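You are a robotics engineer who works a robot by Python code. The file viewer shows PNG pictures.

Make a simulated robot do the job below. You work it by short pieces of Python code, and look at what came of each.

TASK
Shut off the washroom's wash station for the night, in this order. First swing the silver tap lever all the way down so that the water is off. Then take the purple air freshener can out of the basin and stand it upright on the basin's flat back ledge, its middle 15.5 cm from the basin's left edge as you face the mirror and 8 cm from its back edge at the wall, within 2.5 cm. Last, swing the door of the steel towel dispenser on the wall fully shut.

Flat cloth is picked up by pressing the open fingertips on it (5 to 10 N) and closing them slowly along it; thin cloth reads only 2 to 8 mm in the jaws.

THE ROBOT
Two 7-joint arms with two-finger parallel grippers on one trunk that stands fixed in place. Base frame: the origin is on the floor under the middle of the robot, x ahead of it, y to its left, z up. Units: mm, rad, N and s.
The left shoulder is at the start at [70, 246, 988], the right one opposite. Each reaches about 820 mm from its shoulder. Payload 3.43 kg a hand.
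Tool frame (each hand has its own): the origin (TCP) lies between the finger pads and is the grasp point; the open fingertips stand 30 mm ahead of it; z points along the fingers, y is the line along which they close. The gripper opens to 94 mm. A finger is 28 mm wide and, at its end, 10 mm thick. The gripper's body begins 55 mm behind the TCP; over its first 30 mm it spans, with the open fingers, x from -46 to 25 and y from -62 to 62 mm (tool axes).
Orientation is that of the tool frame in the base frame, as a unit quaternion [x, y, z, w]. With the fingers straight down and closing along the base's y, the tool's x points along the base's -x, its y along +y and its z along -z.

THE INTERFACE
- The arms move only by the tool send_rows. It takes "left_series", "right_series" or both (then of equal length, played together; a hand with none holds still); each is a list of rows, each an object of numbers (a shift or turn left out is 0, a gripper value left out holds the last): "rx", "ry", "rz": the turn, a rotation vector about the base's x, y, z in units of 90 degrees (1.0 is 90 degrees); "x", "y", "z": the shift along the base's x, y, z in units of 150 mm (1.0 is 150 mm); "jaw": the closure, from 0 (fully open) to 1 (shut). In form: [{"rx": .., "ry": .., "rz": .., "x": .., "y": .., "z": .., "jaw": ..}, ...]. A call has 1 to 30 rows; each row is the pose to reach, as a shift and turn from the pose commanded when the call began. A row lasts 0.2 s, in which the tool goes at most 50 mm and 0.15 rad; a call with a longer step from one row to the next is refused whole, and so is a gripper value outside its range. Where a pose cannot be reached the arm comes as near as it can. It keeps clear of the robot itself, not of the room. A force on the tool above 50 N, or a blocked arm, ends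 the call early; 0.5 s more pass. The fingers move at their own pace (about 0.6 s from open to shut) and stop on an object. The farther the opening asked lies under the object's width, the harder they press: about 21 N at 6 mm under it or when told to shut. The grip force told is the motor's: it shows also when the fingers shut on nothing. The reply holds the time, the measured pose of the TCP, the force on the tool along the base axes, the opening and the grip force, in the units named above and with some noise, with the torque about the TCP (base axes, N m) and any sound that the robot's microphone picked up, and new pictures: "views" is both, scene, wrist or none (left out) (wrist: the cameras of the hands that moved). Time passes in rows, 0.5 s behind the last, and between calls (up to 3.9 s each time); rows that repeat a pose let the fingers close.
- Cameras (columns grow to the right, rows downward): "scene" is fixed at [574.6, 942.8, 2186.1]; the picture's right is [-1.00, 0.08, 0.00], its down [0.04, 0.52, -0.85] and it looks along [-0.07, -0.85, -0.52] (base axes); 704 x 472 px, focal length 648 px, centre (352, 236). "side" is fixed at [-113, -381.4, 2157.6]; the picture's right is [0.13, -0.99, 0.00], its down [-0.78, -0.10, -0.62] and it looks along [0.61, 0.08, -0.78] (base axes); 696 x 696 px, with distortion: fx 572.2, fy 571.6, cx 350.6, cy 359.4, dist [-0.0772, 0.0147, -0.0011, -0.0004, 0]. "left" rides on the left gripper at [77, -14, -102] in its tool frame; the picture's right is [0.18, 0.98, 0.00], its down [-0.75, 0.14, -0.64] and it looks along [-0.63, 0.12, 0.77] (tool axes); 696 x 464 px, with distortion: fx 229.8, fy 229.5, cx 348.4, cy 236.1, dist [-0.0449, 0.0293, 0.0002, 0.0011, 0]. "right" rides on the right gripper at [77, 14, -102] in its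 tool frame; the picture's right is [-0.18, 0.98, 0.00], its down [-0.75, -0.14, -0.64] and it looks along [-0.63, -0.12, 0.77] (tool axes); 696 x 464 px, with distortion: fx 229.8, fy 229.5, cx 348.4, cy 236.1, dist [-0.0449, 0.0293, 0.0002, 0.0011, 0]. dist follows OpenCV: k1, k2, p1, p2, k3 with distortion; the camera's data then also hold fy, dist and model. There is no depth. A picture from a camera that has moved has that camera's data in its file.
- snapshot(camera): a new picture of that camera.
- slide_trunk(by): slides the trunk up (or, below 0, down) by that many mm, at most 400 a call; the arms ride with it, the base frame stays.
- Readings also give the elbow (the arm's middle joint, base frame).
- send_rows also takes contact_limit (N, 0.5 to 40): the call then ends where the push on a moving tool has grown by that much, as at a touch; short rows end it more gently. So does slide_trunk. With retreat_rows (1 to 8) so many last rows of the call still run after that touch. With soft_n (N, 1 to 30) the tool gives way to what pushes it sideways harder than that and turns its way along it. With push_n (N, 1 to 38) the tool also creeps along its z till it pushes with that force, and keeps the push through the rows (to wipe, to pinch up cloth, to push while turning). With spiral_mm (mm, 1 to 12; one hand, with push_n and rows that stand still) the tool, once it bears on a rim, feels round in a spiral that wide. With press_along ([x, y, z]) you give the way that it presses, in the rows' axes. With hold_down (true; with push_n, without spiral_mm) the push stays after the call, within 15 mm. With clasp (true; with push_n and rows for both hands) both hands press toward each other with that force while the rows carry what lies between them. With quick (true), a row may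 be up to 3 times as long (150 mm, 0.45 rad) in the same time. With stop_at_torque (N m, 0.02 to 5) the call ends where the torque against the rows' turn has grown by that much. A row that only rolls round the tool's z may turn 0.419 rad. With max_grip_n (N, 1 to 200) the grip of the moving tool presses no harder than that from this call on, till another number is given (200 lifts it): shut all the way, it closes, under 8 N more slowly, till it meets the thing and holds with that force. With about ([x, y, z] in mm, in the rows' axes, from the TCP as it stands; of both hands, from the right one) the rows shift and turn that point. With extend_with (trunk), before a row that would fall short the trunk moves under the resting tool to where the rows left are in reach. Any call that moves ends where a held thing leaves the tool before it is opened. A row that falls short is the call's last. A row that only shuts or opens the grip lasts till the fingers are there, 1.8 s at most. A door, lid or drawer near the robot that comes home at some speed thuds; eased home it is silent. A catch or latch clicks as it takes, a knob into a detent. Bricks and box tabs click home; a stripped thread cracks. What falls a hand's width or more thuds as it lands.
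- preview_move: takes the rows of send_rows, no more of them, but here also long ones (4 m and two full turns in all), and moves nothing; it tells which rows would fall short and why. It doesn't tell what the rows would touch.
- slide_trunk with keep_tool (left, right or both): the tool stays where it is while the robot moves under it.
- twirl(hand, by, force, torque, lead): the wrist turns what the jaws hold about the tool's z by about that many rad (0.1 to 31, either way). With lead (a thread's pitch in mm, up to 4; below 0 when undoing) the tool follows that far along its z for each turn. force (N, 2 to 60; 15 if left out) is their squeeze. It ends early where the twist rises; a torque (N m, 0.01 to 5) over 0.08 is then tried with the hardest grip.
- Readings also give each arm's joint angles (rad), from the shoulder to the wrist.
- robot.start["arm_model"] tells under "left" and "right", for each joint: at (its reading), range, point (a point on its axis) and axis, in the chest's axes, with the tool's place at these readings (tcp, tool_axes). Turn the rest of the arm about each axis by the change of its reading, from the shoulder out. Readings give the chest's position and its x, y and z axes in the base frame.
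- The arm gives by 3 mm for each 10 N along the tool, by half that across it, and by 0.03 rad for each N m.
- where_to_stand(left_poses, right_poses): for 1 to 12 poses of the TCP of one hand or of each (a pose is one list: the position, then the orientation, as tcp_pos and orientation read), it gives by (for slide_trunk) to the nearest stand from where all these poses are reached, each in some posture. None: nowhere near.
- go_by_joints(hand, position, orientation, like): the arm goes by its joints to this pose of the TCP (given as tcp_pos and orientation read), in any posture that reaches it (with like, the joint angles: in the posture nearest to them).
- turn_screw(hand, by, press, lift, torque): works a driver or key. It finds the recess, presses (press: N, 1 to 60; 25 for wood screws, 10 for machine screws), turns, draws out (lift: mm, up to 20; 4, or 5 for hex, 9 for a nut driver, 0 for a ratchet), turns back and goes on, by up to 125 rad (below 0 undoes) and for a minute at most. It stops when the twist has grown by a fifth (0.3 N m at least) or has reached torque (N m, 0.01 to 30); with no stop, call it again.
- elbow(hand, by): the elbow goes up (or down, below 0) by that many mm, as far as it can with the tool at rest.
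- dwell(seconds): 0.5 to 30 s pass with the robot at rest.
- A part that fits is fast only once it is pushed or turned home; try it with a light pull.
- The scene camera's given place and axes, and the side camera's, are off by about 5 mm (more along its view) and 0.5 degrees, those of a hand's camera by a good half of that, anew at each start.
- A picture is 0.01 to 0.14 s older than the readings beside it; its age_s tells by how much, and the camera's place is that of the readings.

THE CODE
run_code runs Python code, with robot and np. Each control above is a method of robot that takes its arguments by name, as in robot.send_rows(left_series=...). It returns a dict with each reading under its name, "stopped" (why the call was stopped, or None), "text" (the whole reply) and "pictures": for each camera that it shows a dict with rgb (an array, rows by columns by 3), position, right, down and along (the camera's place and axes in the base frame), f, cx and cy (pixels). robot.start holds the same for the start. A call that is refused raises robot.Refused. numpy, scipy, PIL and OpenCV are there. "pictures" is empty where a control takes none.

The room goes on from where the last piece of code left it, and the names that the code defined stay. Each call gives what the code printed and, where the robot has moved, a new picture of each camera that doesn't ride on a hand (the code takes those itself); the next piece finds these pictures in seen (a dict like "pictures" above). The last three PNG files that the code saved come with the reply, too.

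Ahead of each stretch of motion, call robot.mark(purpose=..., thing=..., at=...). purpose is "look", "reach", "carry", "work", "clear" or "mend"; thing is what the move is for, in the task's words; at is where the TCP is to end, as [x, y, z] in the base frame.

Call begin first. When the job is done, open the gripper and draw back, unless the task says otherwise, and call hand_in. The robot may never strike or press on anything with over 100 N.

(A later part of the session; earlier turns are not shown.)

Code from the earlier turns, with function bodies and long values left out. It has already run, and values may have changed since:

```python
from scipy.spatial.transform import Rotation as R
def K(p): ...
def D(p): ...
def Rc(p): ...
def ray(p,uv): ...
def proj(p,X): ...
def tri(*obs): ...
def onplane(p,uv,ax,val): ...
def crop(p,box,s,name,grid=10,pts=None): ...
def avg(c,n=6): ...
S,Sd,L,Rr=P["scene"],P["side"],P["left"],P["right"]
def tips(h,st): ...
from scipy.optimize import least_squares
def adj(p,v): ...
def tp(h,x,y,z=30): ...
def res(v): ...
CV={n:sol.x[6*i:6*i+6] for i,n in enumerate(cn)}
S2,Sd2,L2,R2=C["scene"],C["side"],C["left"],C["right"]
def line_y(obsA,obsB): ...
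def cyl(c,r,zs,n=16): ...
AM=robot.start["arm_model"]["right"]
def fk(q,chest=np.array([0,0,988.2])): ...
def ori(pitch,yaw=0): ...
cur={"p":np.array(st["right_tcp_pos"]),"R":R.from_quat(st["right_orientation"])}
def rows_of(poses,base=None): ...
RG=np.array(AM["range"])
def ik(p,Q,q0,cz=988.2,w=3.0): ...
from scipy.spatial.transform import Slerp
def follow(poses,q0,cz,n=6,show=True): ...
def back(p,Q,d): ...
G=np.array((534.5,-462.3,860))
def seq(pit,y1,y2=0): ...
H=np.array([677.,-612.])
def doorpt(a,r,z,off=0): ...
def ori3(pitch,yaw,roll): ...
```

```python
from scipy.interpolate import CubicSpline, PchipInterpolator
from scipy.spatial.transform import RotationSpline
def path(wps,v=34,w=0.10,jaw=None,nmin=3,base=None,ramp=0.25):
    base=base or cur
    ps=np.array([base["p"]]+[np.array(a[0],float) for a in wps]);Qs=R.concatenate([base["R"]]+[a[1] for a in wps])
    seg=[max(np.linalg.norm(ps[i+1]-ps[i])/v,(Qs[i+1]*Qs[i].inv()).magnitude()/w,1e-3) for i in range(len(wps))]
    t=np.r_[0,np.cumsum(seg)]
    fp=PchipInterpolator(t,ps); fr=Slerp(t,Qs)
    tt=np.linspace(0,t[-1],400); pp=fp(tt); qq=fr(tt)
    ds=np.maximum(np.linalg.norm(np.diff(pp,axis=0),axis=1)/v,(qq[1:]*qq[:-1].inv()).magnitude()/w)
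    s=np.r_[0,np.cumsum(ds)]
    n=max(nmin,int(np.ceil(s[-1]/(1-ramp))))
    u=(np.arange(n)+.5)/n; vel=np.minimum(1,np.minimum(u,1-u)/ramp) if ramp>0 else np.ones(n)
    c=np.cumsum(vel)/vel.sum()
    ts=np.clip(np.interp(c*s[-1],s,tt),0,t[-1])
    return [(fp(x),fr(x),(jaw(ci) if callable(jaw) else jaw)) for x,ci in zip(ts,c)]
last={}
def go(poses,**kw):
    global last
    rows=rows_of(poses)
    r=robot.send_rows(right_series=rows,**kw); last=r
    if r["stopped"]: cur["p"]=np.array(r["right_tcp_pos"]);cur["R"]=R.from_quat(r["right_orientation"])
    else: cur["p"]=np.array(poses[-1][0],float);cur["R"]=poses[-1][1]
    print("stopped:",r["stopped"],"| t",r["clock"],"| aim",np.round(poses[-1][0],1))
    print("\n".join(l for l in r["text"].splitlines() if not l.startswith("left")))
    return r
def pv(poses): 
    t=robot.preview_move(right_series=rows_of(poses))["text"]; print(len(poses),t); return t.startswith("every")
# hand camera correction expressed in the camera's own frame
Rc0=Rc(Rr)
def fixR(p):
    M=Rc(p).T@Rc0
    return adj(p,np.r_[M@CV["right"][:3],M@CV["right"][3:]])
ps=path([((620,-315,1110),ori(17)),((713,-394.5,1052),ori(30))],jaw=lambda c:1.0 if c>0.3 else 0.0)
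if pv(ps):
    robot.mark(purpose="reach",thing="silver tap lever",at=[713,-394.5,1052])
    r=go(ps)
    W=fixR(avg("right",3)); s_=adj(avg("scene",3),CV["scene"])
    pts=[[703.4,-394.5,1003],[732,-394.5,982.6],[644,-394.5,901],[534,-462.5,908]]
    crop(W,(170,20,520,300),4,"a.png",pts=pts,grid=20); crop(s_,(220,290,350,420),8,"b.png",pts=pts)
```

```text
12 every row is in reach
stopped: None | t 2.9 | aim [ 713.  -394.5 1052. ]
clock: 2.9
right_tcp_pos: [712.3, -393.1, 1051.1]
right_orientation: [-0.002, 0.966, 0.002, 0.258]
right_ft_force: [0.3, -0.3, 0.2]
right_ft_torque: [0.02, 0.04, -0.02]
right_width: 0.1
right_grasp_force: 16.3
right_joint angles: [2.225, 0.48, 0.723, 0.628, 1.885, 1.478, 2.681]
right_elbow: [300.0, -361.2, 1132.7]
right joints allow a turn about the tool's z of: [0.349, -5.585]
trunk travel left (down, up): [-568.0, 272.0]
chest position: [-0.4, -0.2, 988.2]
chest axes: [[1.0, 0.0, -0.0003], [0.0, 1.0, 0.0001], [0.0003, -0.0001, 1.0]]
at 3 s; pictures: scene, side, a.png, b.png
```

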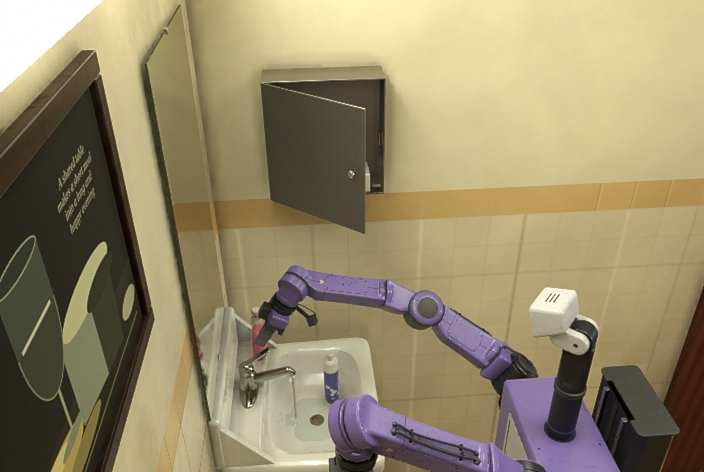

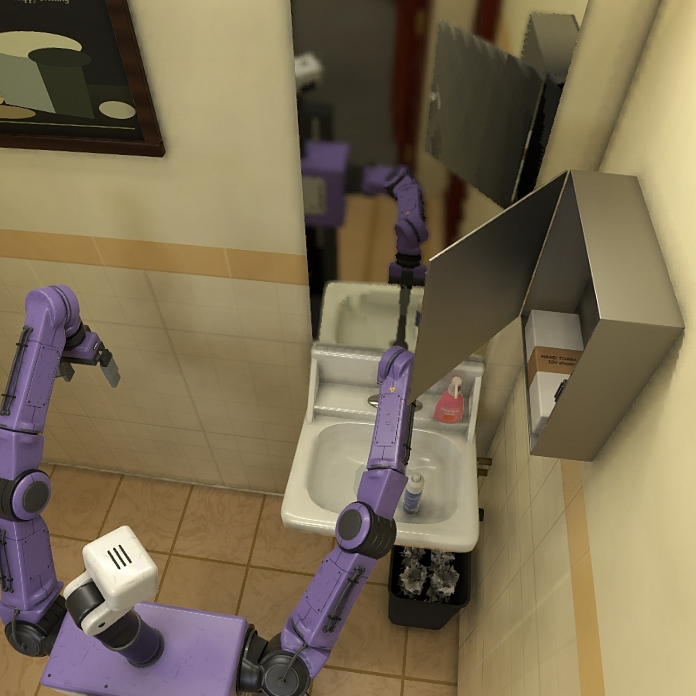

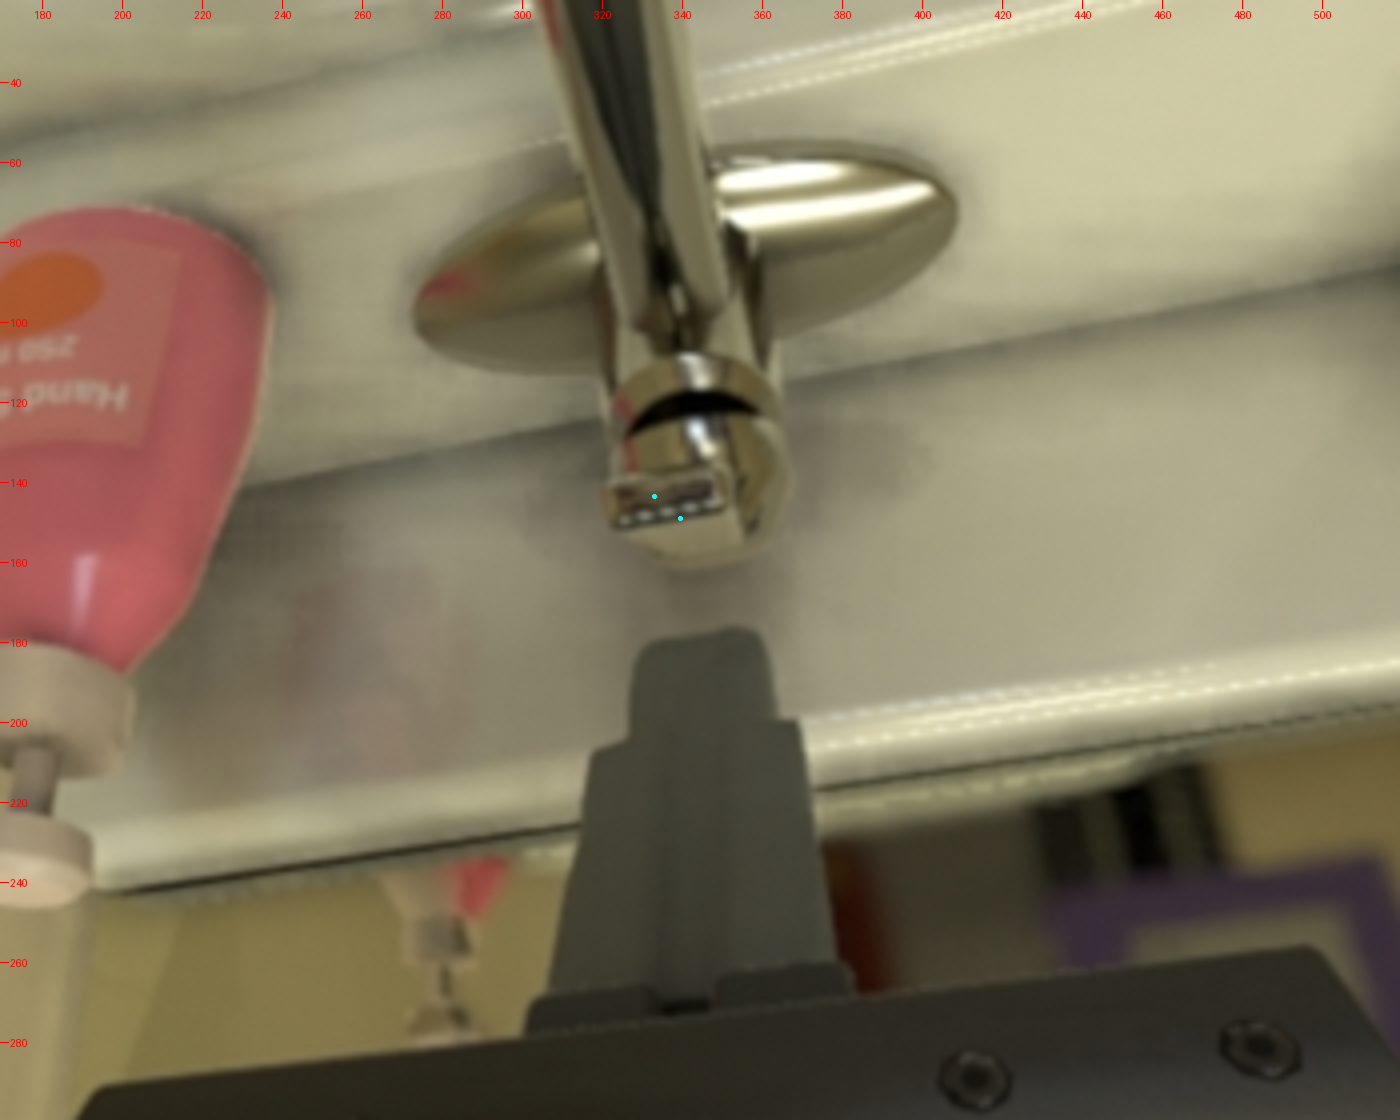

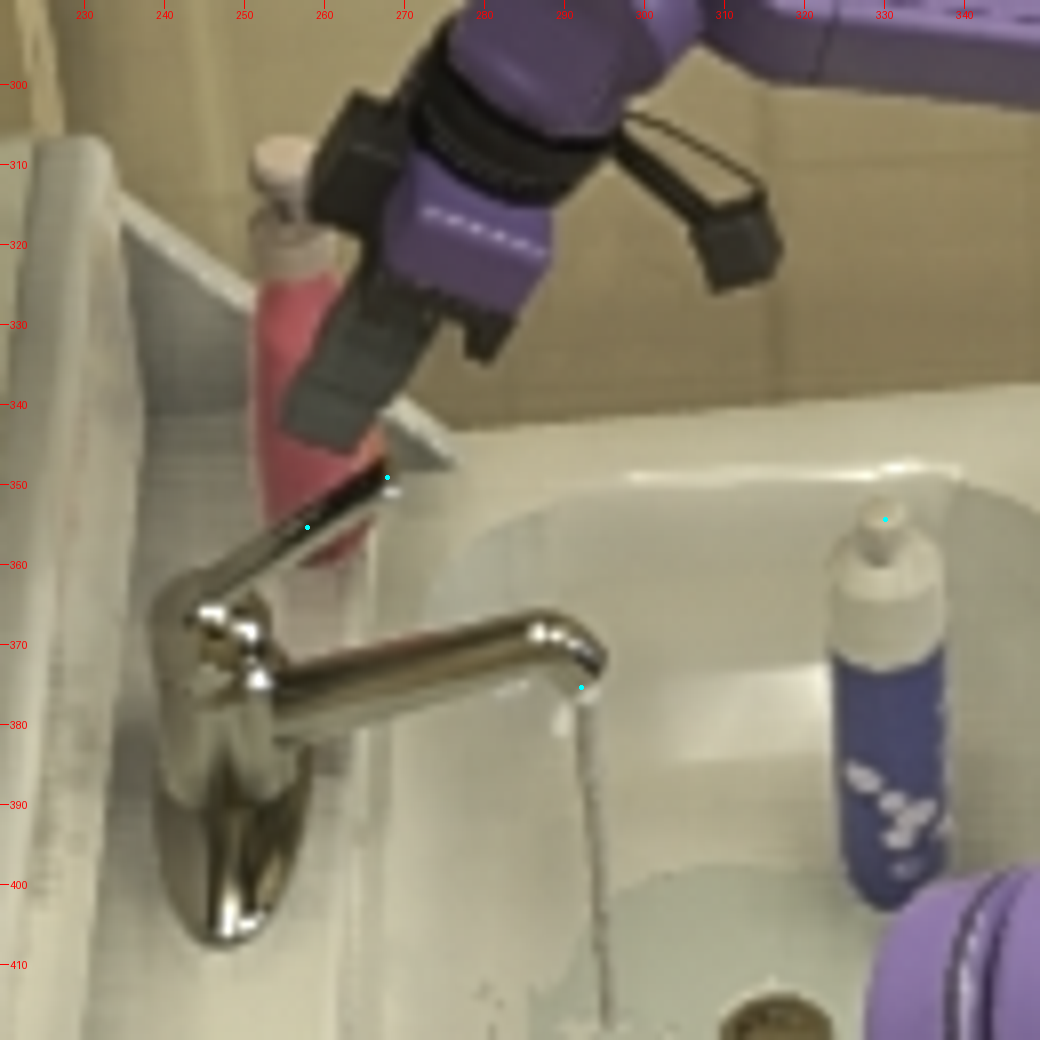

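```python
SD1=adj(avg("side",5),CV["side"]); W1=W
piv=np.array([769,935.]); rr=82
wps=[]
for a in (49.5,40,30,20,10):
    c=piv+rr*np.array([-np.cos(np.radians(a)),np.sin(np.radians(a))])
    wps.append(((c[0]-2.9+(49.5-a)*0.08,-394.5,c[1]+33),ori(30)))
print([w[0] for w in wps])
ps=path(wps,v=4.5,jaw=1.0,ramp=0)
if pv(ps):
    robot.mark(purpose="work",thing="silver tap lever",at=[float(x) for x in ps[-1][0]])
    r=go(ps,contact_limit=12)
    W=fixR(avg("right",3)); s_=adj(avg("scene",3),CV["scene"])
    crop(W,(170,0,520,300),4,"a.png",grid=20); crop(s_,(220,300,350,430),8,"b.png")
```

```text
[(np.float64(712.845260036925), -394.5, np.float64(1030.3532891792024)), (np.float64(704.0443556642438), -394.5, np.float64(1020.7085839942962)), (np.float64(696.645916889676), -394.5, np.float64(1009.0)), (np.float64(691.4052050955555), -394.5, np.float64(996.0456517527049)), (np.float64(688.5057642529989), -394.5, np.float64(982.2391505686883))]
18 every row is in reach
stopped: stopped in row 18 (right hand): the force on the tool changed by as much as was asked; the commanded pose now lies on the row's line, as far along as the tool got | t 7.0 | aim [ 688.5 -394.5  982.2]
clock: 7.0
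right_tcp_pos: [691.6, -395.1, 998.6]
right_orientation: [-0.002, 0.964, -0.001, 0.265]
right_ft_force: [0.0, 0.4, 1.9]
right_ft_torque: [0.0, -0.01, -0.01]
right_width: 0.1
right_grasp_force: 16.3
right_joint angles: [2.327, 0.665, 0.689, 1.037, 1.817, 1.25, 2.927]
right_elbow: [260.7, -412.1, 1136.0]
right joints allow a turn about the tool's z of: [0.0, -5.934]
trunk travel left (down, up): [-569.0, 271.0]
chest position: [-0.7, 0.2, 988.0]
chest axes: [[1.0, 0.0, 0.0], [0.0, 1.0, -0.0003], [0.0, 0.0003, 1.0]]
stopped in row 18 (right hand): the force on the tool changed by as much as was asked; the commanded pose now lies on the row's line, as far along as the tool got
at 7 s; pictures: scene, side, a.png, b.png
```

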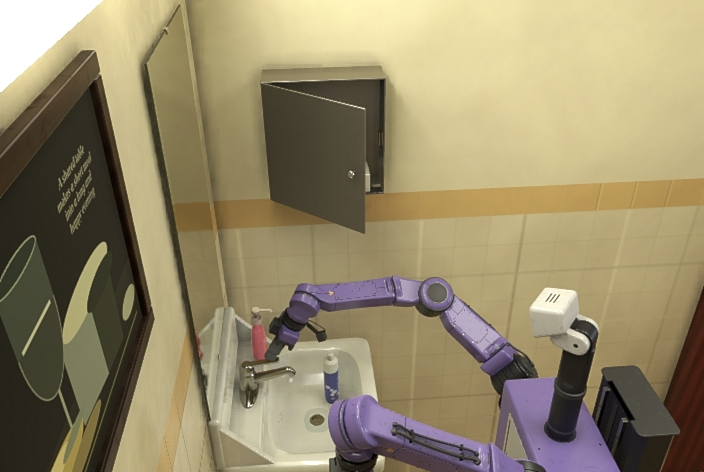

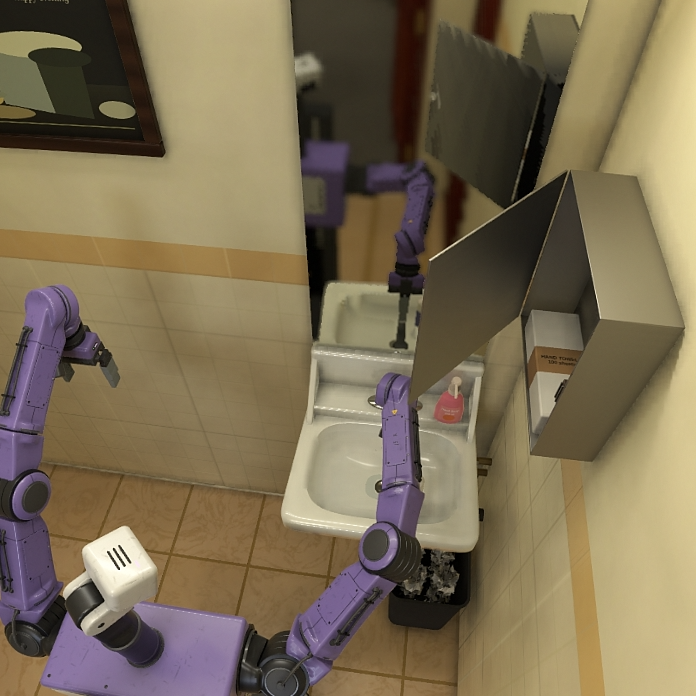

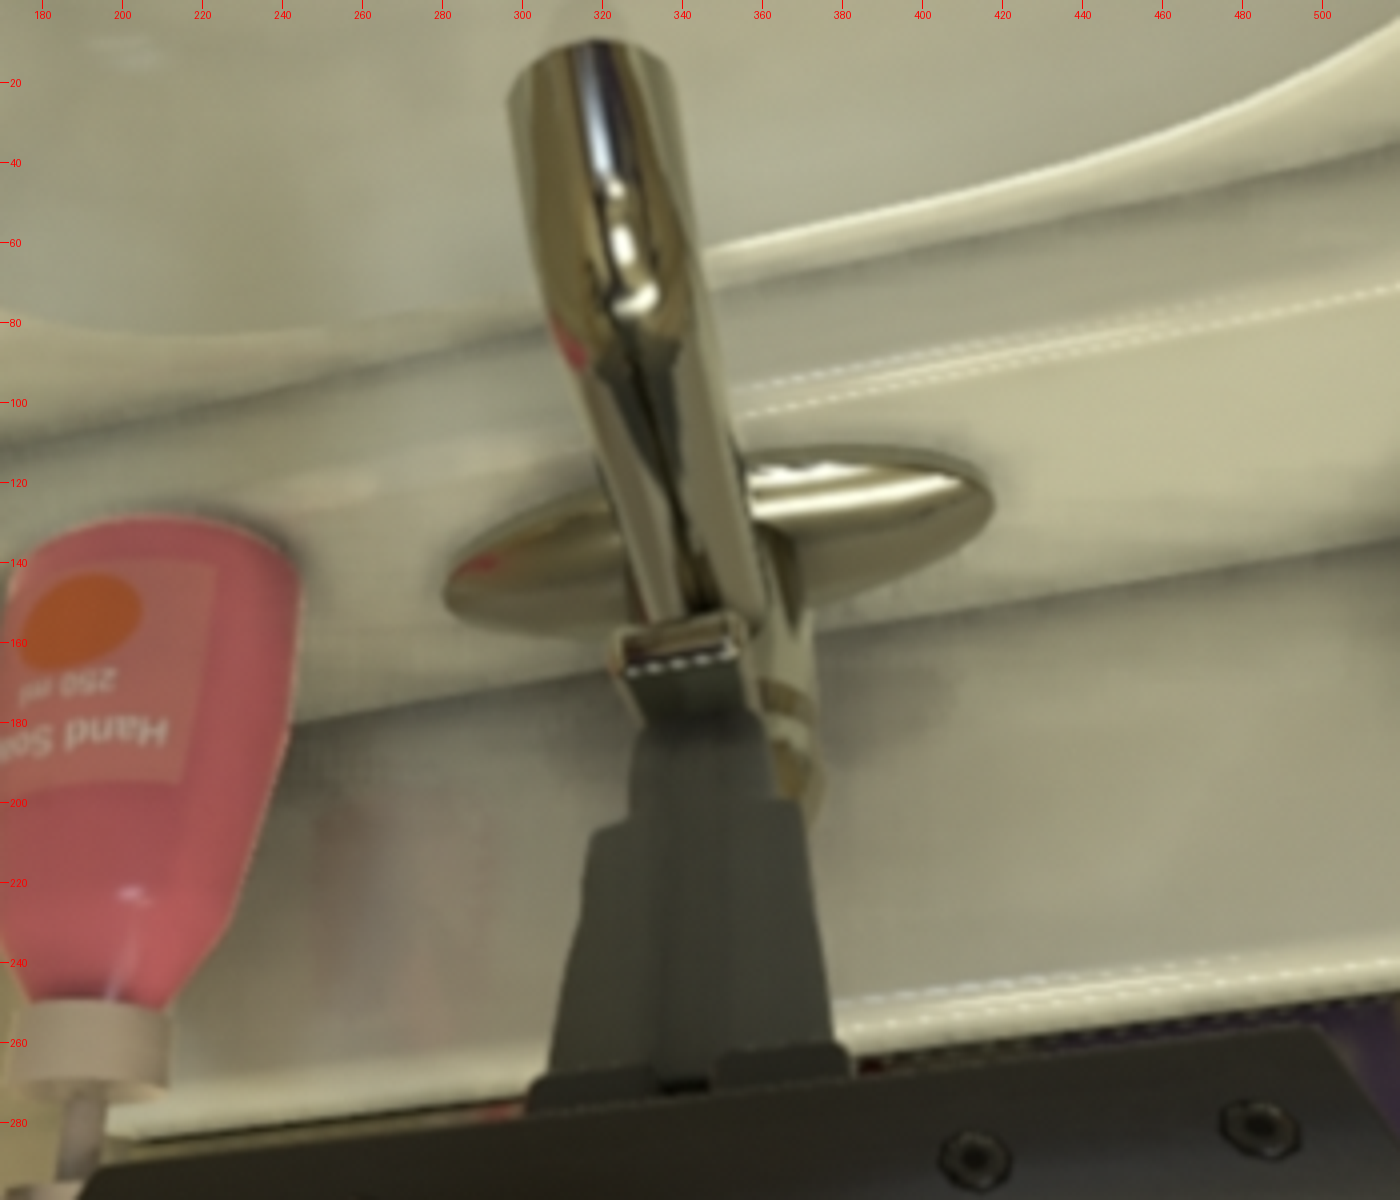

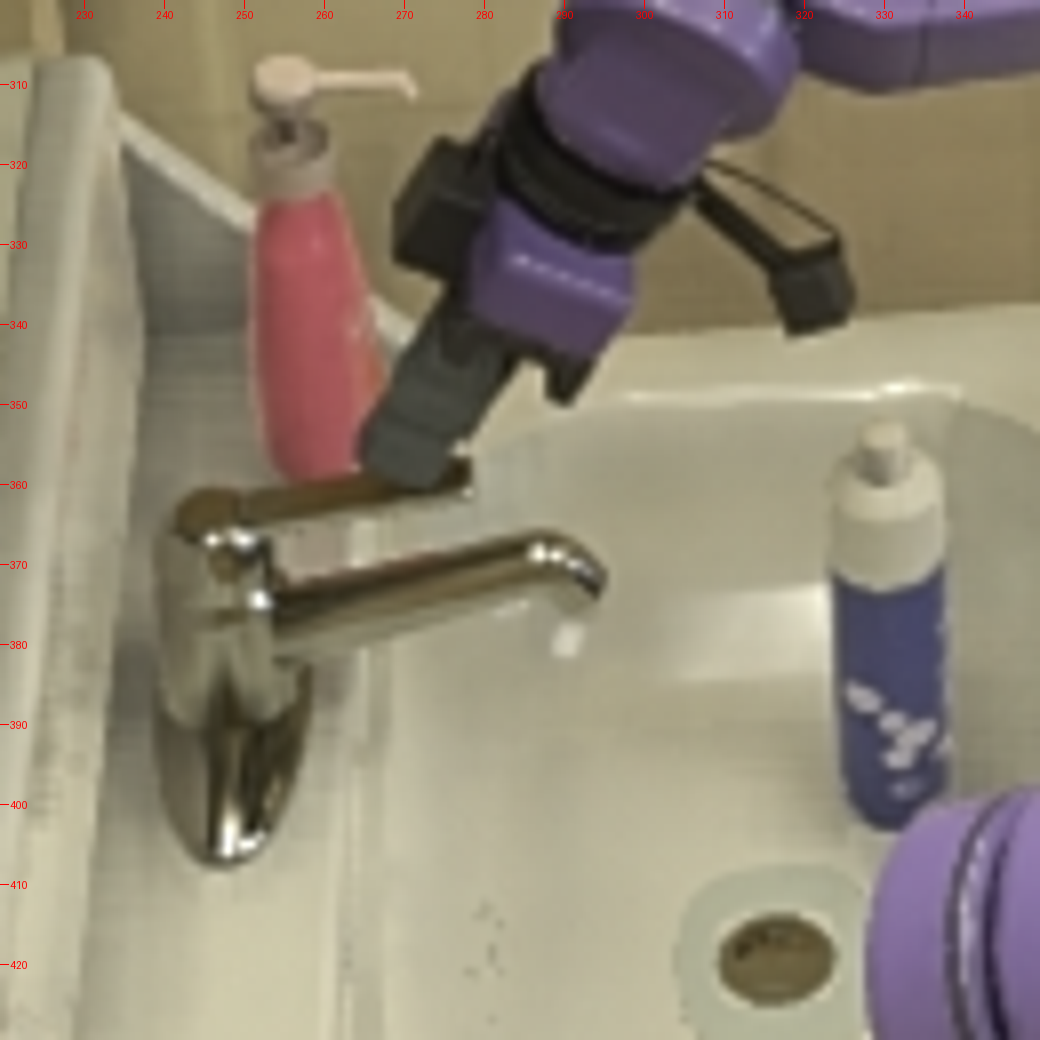

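```python
W2=W
Qc=ori(36,20)
pre=G+np.array([0,0,92])
ps=path([((676,-398,1018),ori(31,3)),((585,-443,1005),ori(34,14)),(pre,Qc)],v=30,jaw=lambda c:1.0 if c<0.1 else 0.0)
if pv(ps) and pv(ps+[(G,Qc,0),((560,-340,1000),Qc,1),((762,-291,1015),ori(36,5),1),((762,-291,988),ori(36,5),1)]):
    robot.mark(purpose="reach",thing="purple air freshener can",at=G.tolist())
    r=go(ps)
    W=fixR(avg("right",3)); s_=adj(avg("scene",3),CV["scene"])
    pts=np.vstack([cyl(G,21,[732,853,888]),cyl(G,9,[909],8)])
    crop(W,(0,0,696,464),2,"a.png",grid=50,pts=pts); crop(W,(260,0,420,200),6,"b.png",pts=pts)
```

```text
10 every row is in reach
14 every row is in reach
stopped: None | t 9.5 | aim [ 534.5 -462.3  952. ]
clock: 9.5
right_tcp_pos: [533.5, -460.9, 952.1]
right_orientation: [-0.162, 0.94, 0.053, 0.296]
right_ft_force: [0.3, 0.1, 0.4]
right_ft_torque: [0.01, 0.01, 0.03]
right_width: 93.9
right_grasp_force: 0.0
right_joint angles: [2.683, 1.489, 0.738, 1.703, 1.361, 1.457, 2.571]
right_elbow: [108.5, -532.5, 1016.5]
right joints allow a turn about the tool's z of: [0.349, -5.585]
trunk travel left (down, up): [-569.0, 271.0]
chest position: [-0.3, 0.3, 986.6]
chest axes: [[1.0, 0.0, -0.0001], [0.0, 1.0, 0.0002], [0.0001, -0.0002, 1.0]]
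at 10 s; pictures: scene, side, a.png, b.png
```

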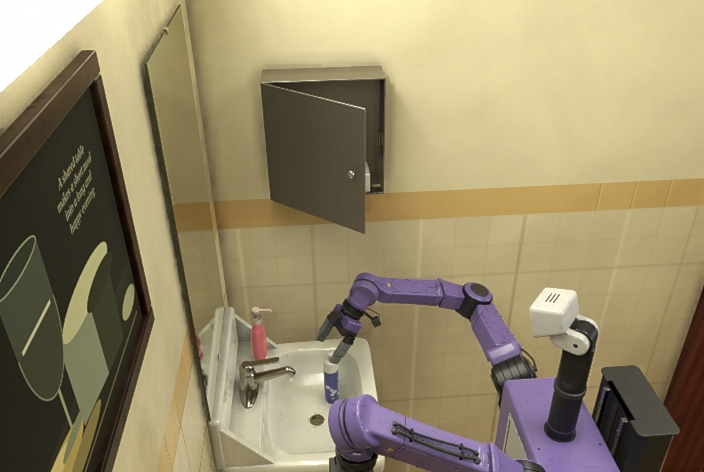

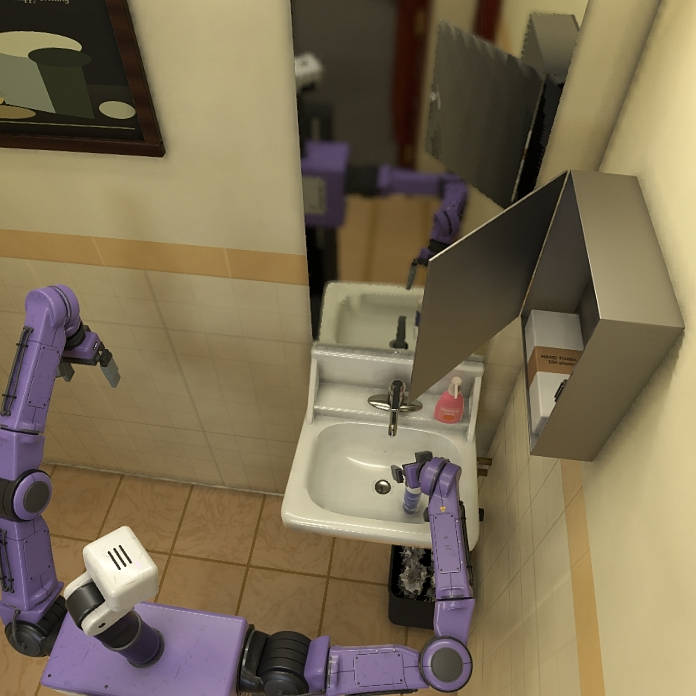

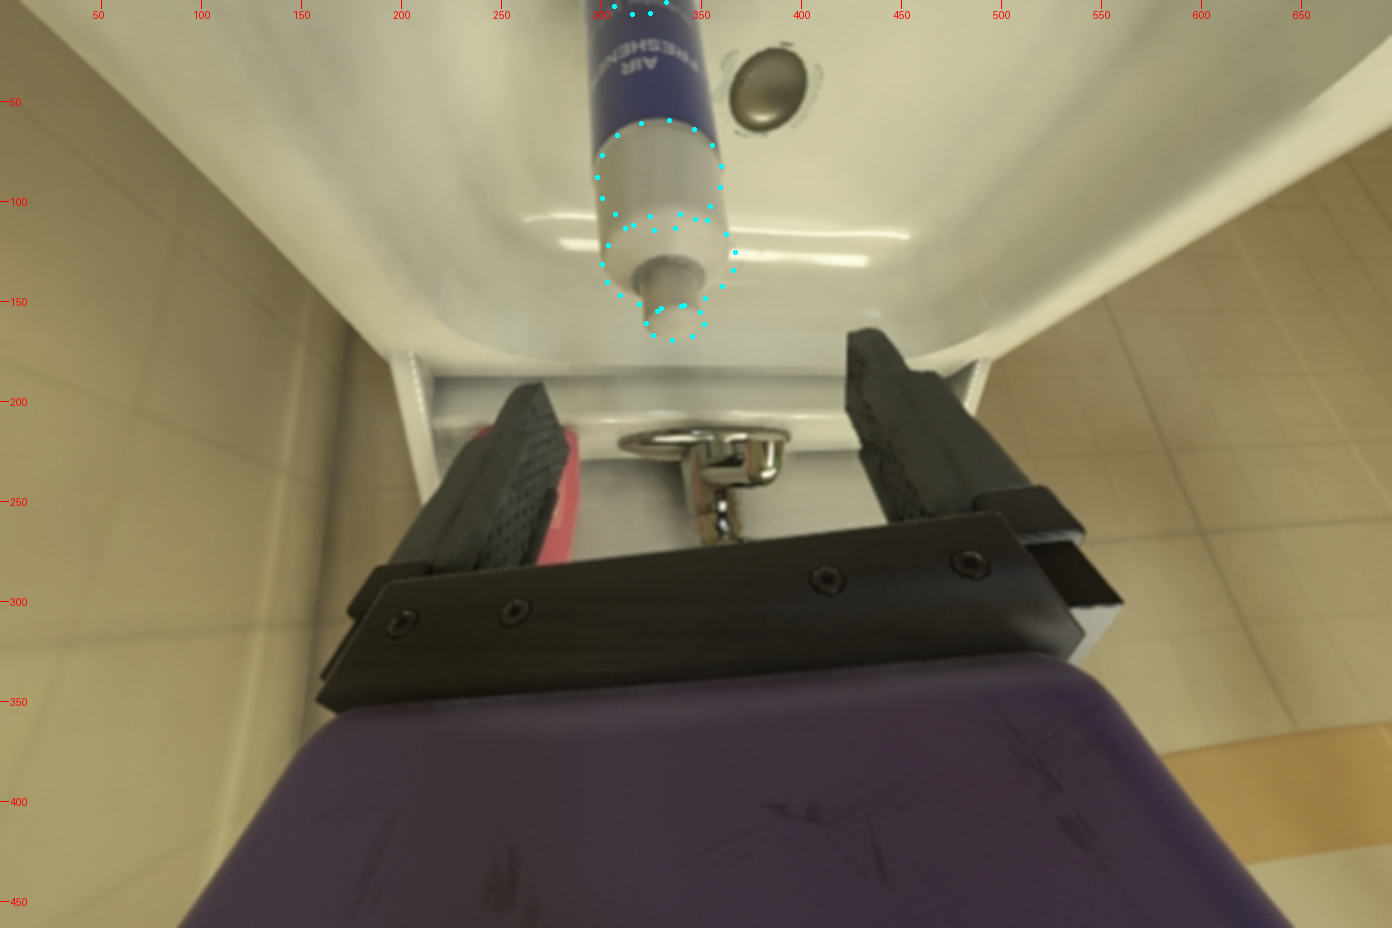

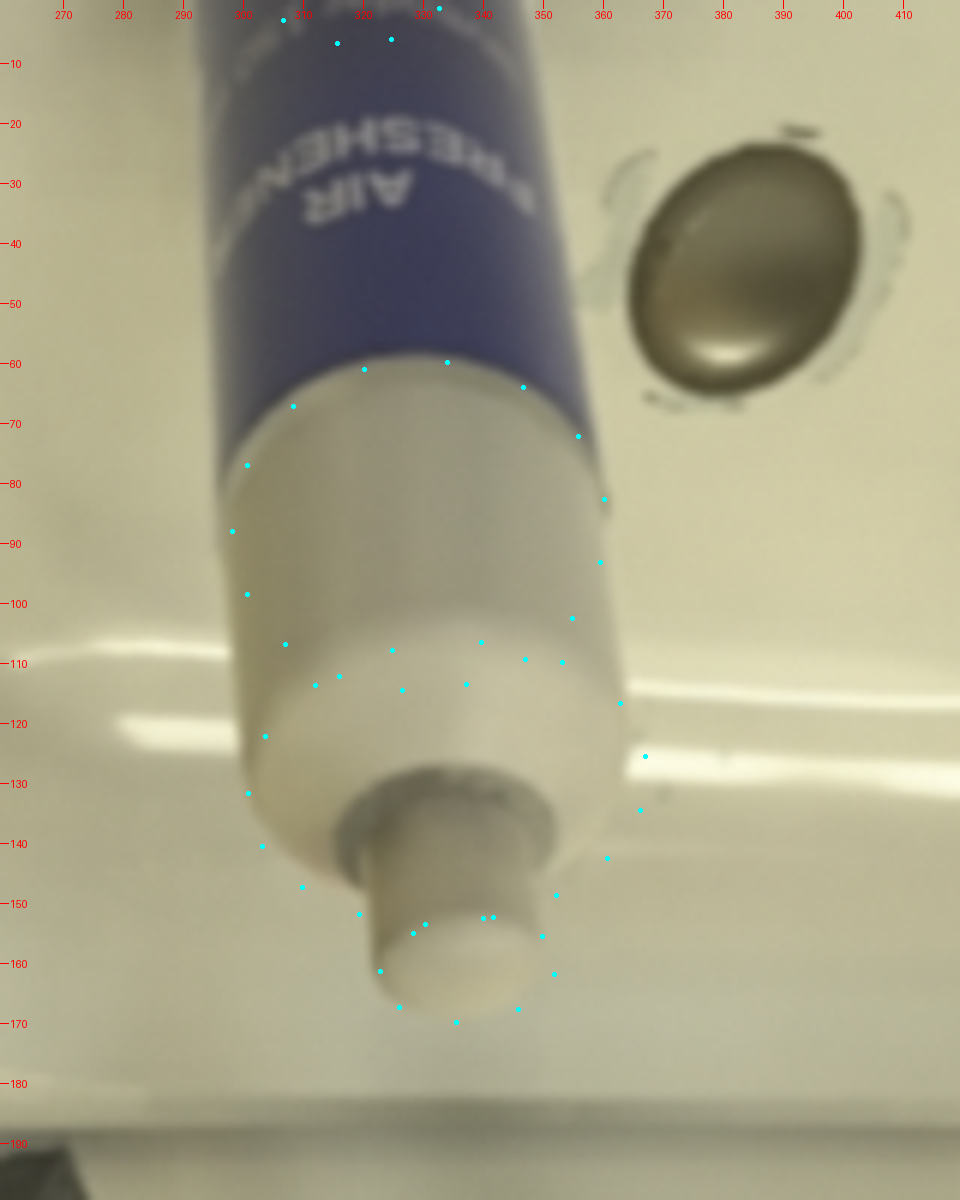

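```python
W3=W; SD3=adj(avg("side",5),CV["side"])
G=np.array((535.0,-463.3,858))
ps=path([(G,Qc)],v=26,jaw=0.0)
ps+= [(G,Qc,0.0),(G,Qc,1.0),(G,Qc,1.0)]
if pv(ps):
    robot.mark(purpose="reach",thing="purple air freshener can",at=G.tolist())
    r=go(ps)
    W=fixR(avg("right",3)); s_=adj(avg("scene",3),CV["scene"])
    pts=np.vstack([cyl(G,21,[732,853,888]),cyl(G,9,[909],8)])
    crop(W,(0,0,696,464),2,"a.png",grid=50,pts=pts)
    crop(SD3,(270,335,500,560),5,"b.png",pts=cyl((762,-291),21,[864]))
```

```text
8 every row is in reach
stopped: None | t 11.9 | aim [ 535.  -463.3  858. ]
clock: 11.9
right_tcp_pos: [535.4, -461.8, 859.0]
right_orientation: [-0.162, 0.94, 0.055, 0.296]
right_ft_force: [-0.4, -0.5, -0.4]
right_mean force: [-0.02, -0.05, -0.13]
right_ft_torque: [0.06, 0.02, -0.01]
right_width: 45.8
right_grasp_force: 21.0
right_joint angles: [2.574, 1.573, 0.642, 1.768, 1.353, 1.222, 2.634]
right_elbow: [97.5, -536.1, 988.6]
right joints allow a turn about the tool's z of: [0.349, -5.585]
trunk travel left (down, up): [-569.0, 271.0]
chest position: [-0.3, 0.4, 986.6]
chest axes: [[1.0, 0.0, -0.0001], [0.0, 1.0, 0.0001], [0.0001, -0.0001, 1.0]]
at 12 s; pictures: scene, side, a.png, b.png
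```

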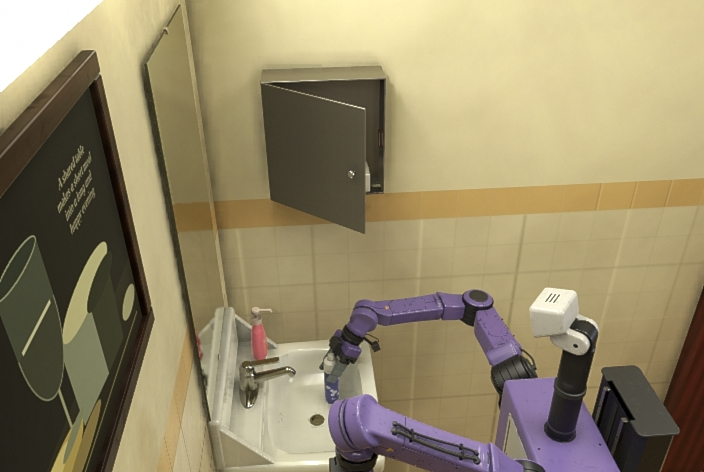

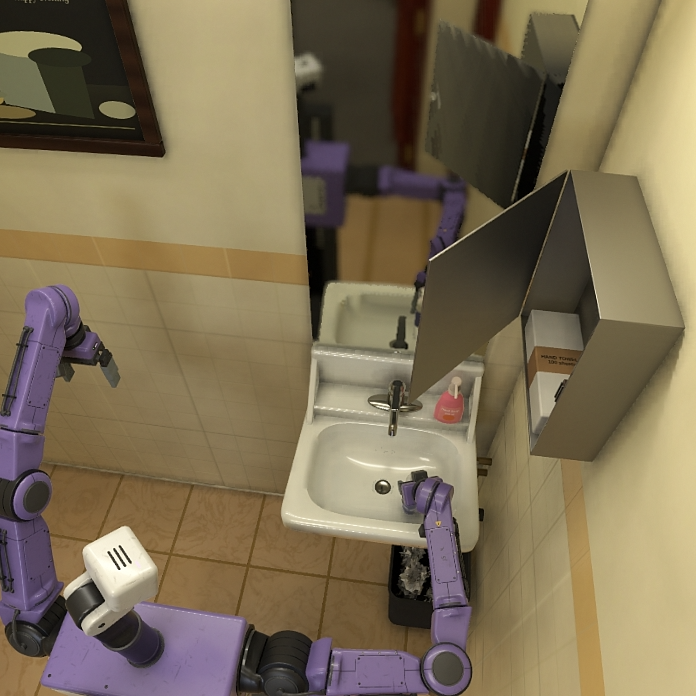

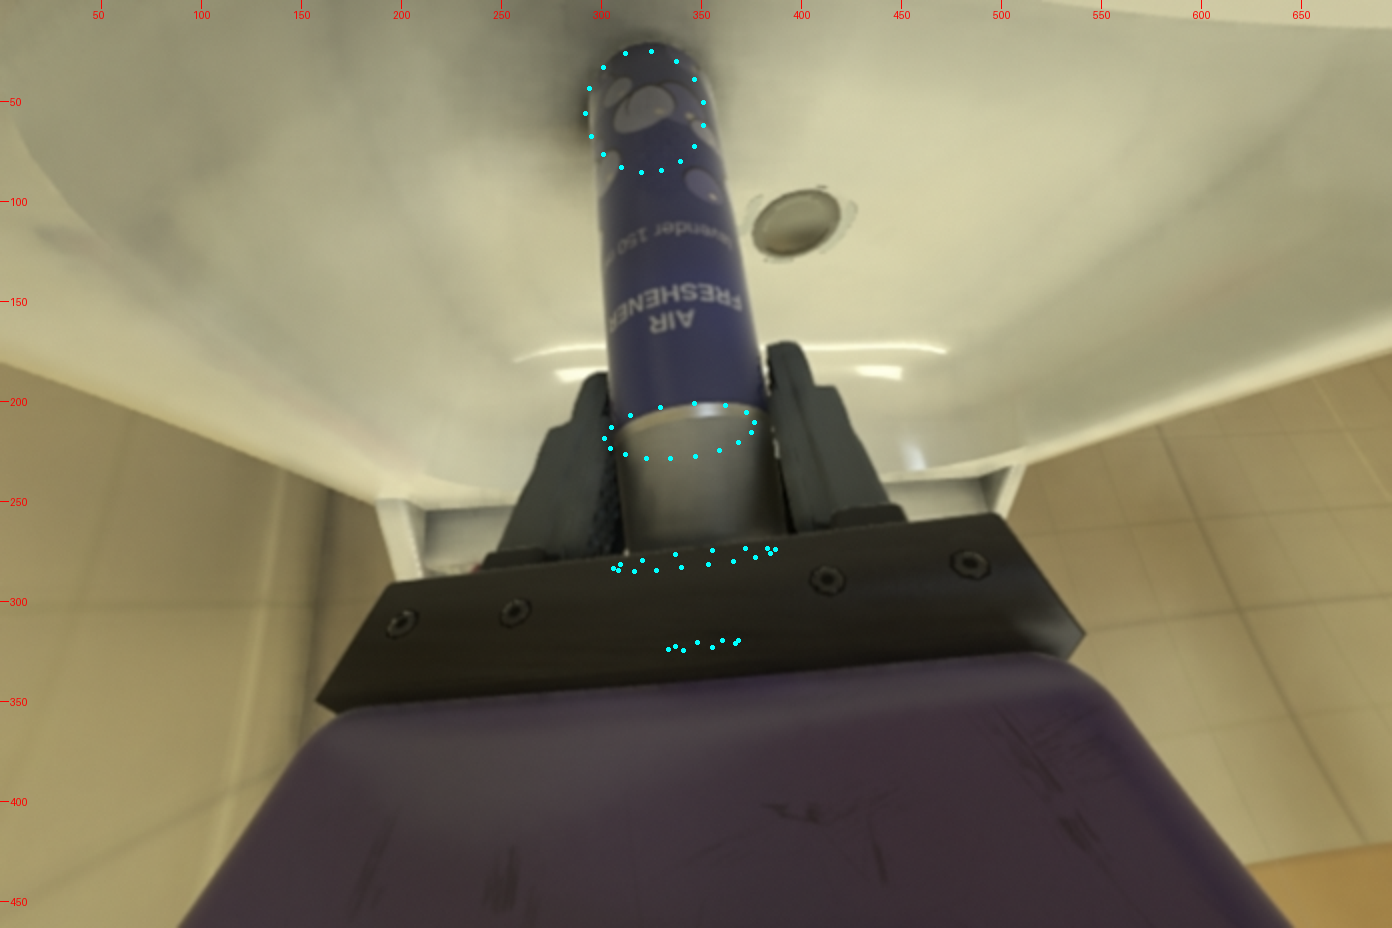

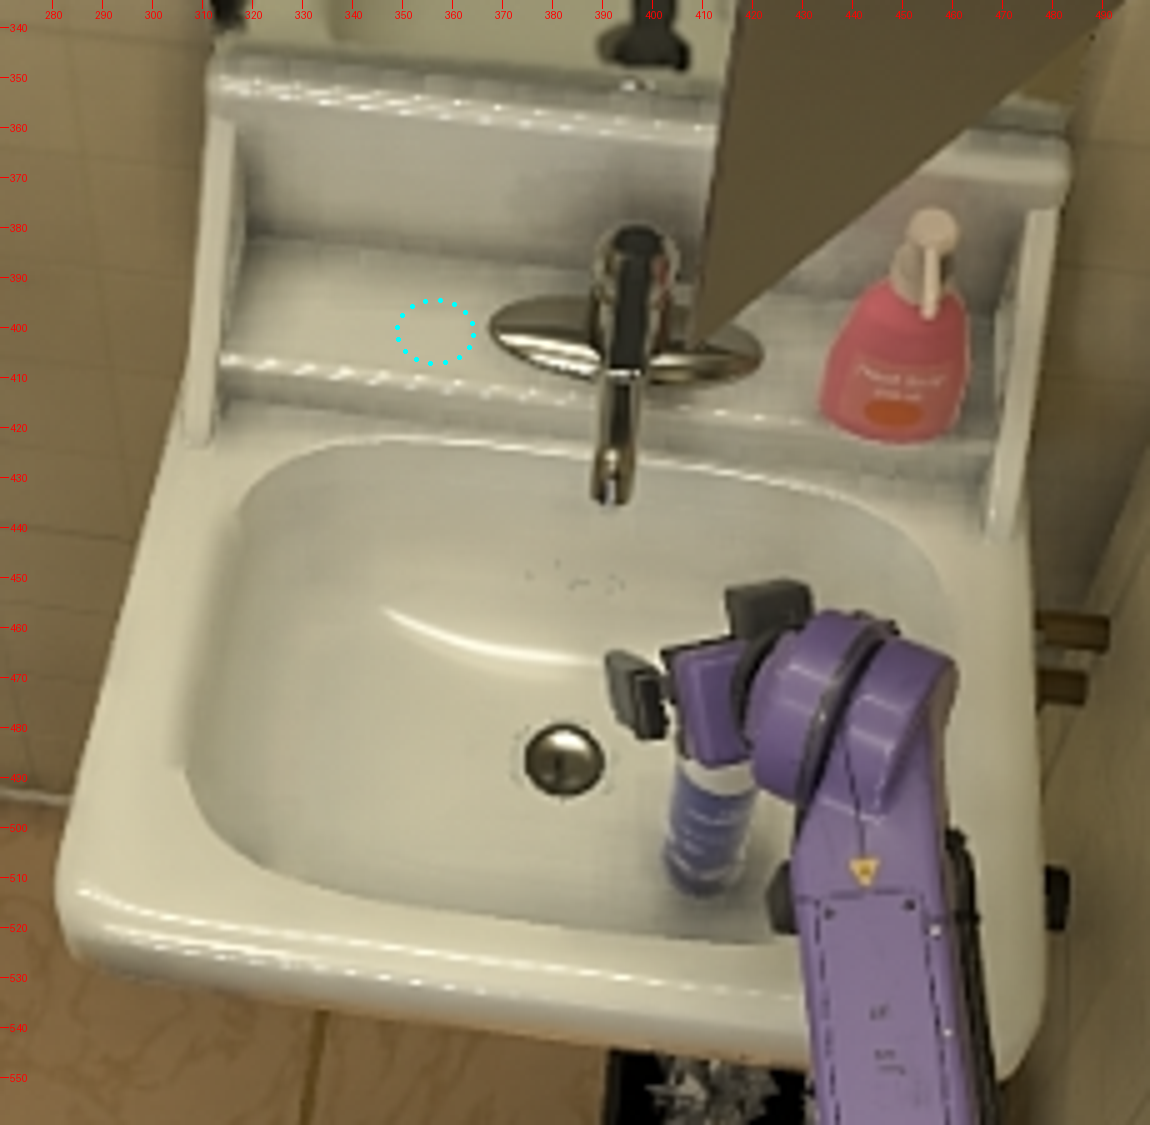

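```python
W4=W; grip_pose=(np.array(r["right_tcp_pos"]),R.from_quat(r["right_orientation"]))
for z in (820,805,790):
    print(z,[onplane(SD3,uv,2,z) for uv in [(306.5,405),(298,440),(290,470),(280.5,513)]])
print("splash L/R",onplane(SD3,(310.7,352),2,985),onplane(SD3,(483.3,368),2,985))
print("plate",tri((W1,(409,72)),(W2,(418,125)),(W3,(394.5,217)),(SD3,(367.3,400))), onplane(W2,(418,125),2,864))
print("plateR",tri((W1,(273,98)),(W2,(280.5,148)),(W3,(309,220.5)),(SD3,(422.2,405.7))))
print("splash/mirror line",line_y((S2,[(210,420),(216,367),(222.5,310)]),(W1,[(200,242),(310,226),(500,198)])))
print("splash/mirror line",line_y((W2,[(200,286),(500,250)]),(W1,[(200,242),(310,226),(500,198)])))
print("ledge back",line_y((W2,[(250,179),(300,169),(400,153),(500,137)]),(S2,[(228.5,425),(232,400),(237.5,345)])))
print("ledge back",line_y((W2,[(250,179),(300,169),(400,153),(500,137)]),(W3,[(300,229),(410,225)])))
crop(W2,(0,0,696,300),2,"a.png",grid=50,pts=cyl((764,-291),22.5,[864]))
```

```text
820 [array([ 759. , -150.6,  820. ]), array([ 644.6, -148. ,  820. ]), array([ 553.7, -144.1,  820. ]), array([ 434.2, -143.7,  820. ])]
805 [array([ 768.8, -148. ,  805. ]), array([ 653.1, -145.4,  805. ]), array([ 561.2, -141.4,  805. ]), array([ 440.3, -141. ,  805. ])]
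790 [array([ 778.6, -145.4,  790. ]), array([ 661.7, -142.7,  790. ]), array([ 568.7, -138.8,  790. ]), array([ 446.5, -138.3,  790. ])]
splash L/R [ 817.9 -160.4  985. ] [ 825.7 -612.3  985. ]
plate (array([ 773.6, -318. ,  858.8]), [array([-1.3, -0.5]), array([-0. , -0.9]), array([0.1, 0.4]), array([-0.4, -0.5])]) [ 769.4 -319.6  864. ]
plateR (array([ 770.2, -469.4,  860.3]), [array([-0.3,  1.1]), array([1.5, 0.5]), array([-0.4,  0.1]), array([-0.1,  0.7])])
splash/mirror line (array([839.9, 991.4]), array([-2.9, -0.2,  3.2, -0.9,  0.2,  0.7]))
splash/mirror line (array([842.5, 990.2]), array([-0.4,  0.4, -0.9,  0.2,  0.7]))
ledge back (array([812.7, 861.1]), array([-0.5, -1.5,  0.4,  1.6,  1.8, -0.8, -1. ]))
ledge back (array([813.2, 860.7]), array([-0.5, -1.5,  0.5,  1.6, -0.8,  0.8]))
at 12 s; pictures: a.png
```

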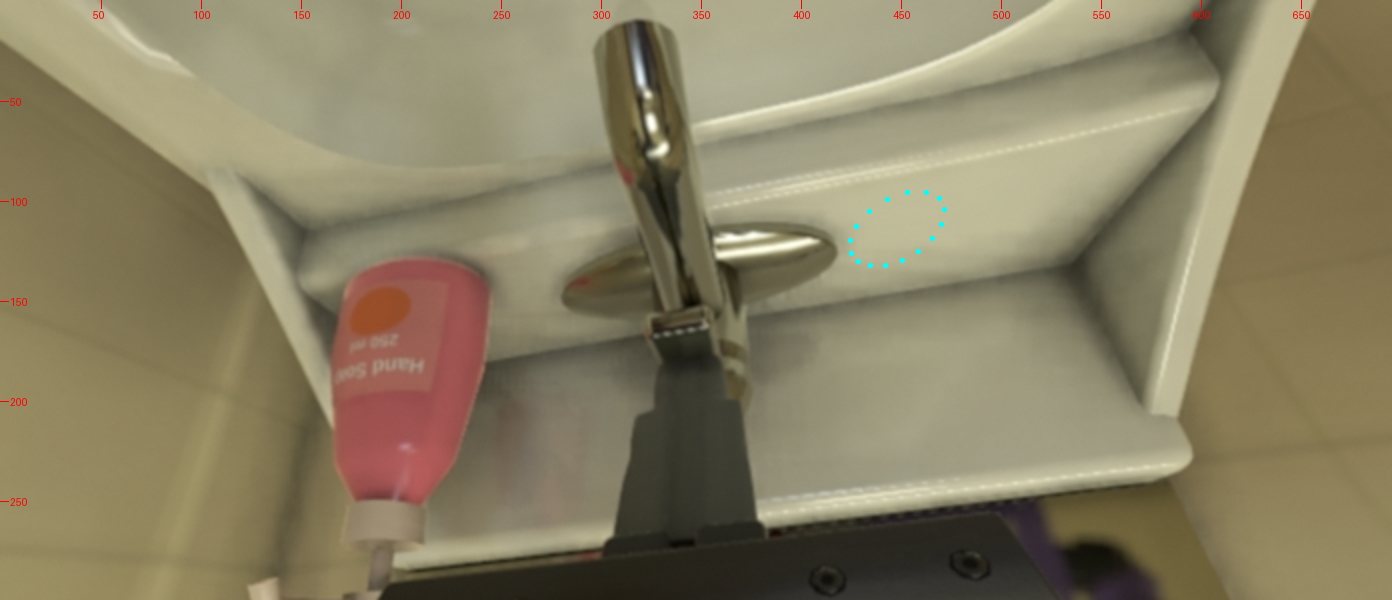

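```python
Qp=ori(36,5)
T=np.array([764,-292.5,988.])
ps=path([((537,-452,935),ori(36,19)),((570,-350,1008),ori(36,14)),((665,-298,1020),ori(36,9)),((764,-292.5,1008),Qp)],v=36,jaw=1.0)
if pv(ps):
    robot.mark(purpose="carry",thing="purple air freshener can",at=T.tolist())
    r=go(ps)
    W=fixR(avg("right",3)); s_=adj(avg("scene",4),CV["scene"])
    p=np.array(r["right_tcp_pos"])
    pts=np.vstack([cyl(p,22.5,[p[2]-128,p[2]-6])])
    crop(W,(150,0,550,300),3,"a.png",grid=50,pts=pts); crop(s_,(205,330,305,440),9,"b.png",pts=pts)
```

```text
16 every row is in reach
stopped: None | t 16.7 | aim [ 764.  -292.5 1008. ]
clock: 16.7
right_tcp_pos: [763.3, -290.7, 1008.3]
right_orientation: [-0.041, 0.952, 0.015, 0.302]
right_ft_force: [0.4, -0.7, -1.4]
right_ft_torque: [-0.02, 0.02, -0.01]
right_width: 45.8
right_grasp_force: 21.4
right_joint angles: [1.806, 0.422, 1.735, 0.628, 0.965, 1.531, 2.817]
right_elbow: [338.5, -337.1, 1054.2]
right joints allow a turn about the tool's z of: [0.175, -5.76]
trunk travel left (down, up): [-569.0, 271.0]
chest position: [0.4, -0.8, 987.9]
chest axes: [[1.0, 0.0, -0.0005], [0.0, 1.0, 0.0001], [0.0005, -0.0001, 1.0]]
at 17 s; pictures: scene, side, a.png, b.png
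```

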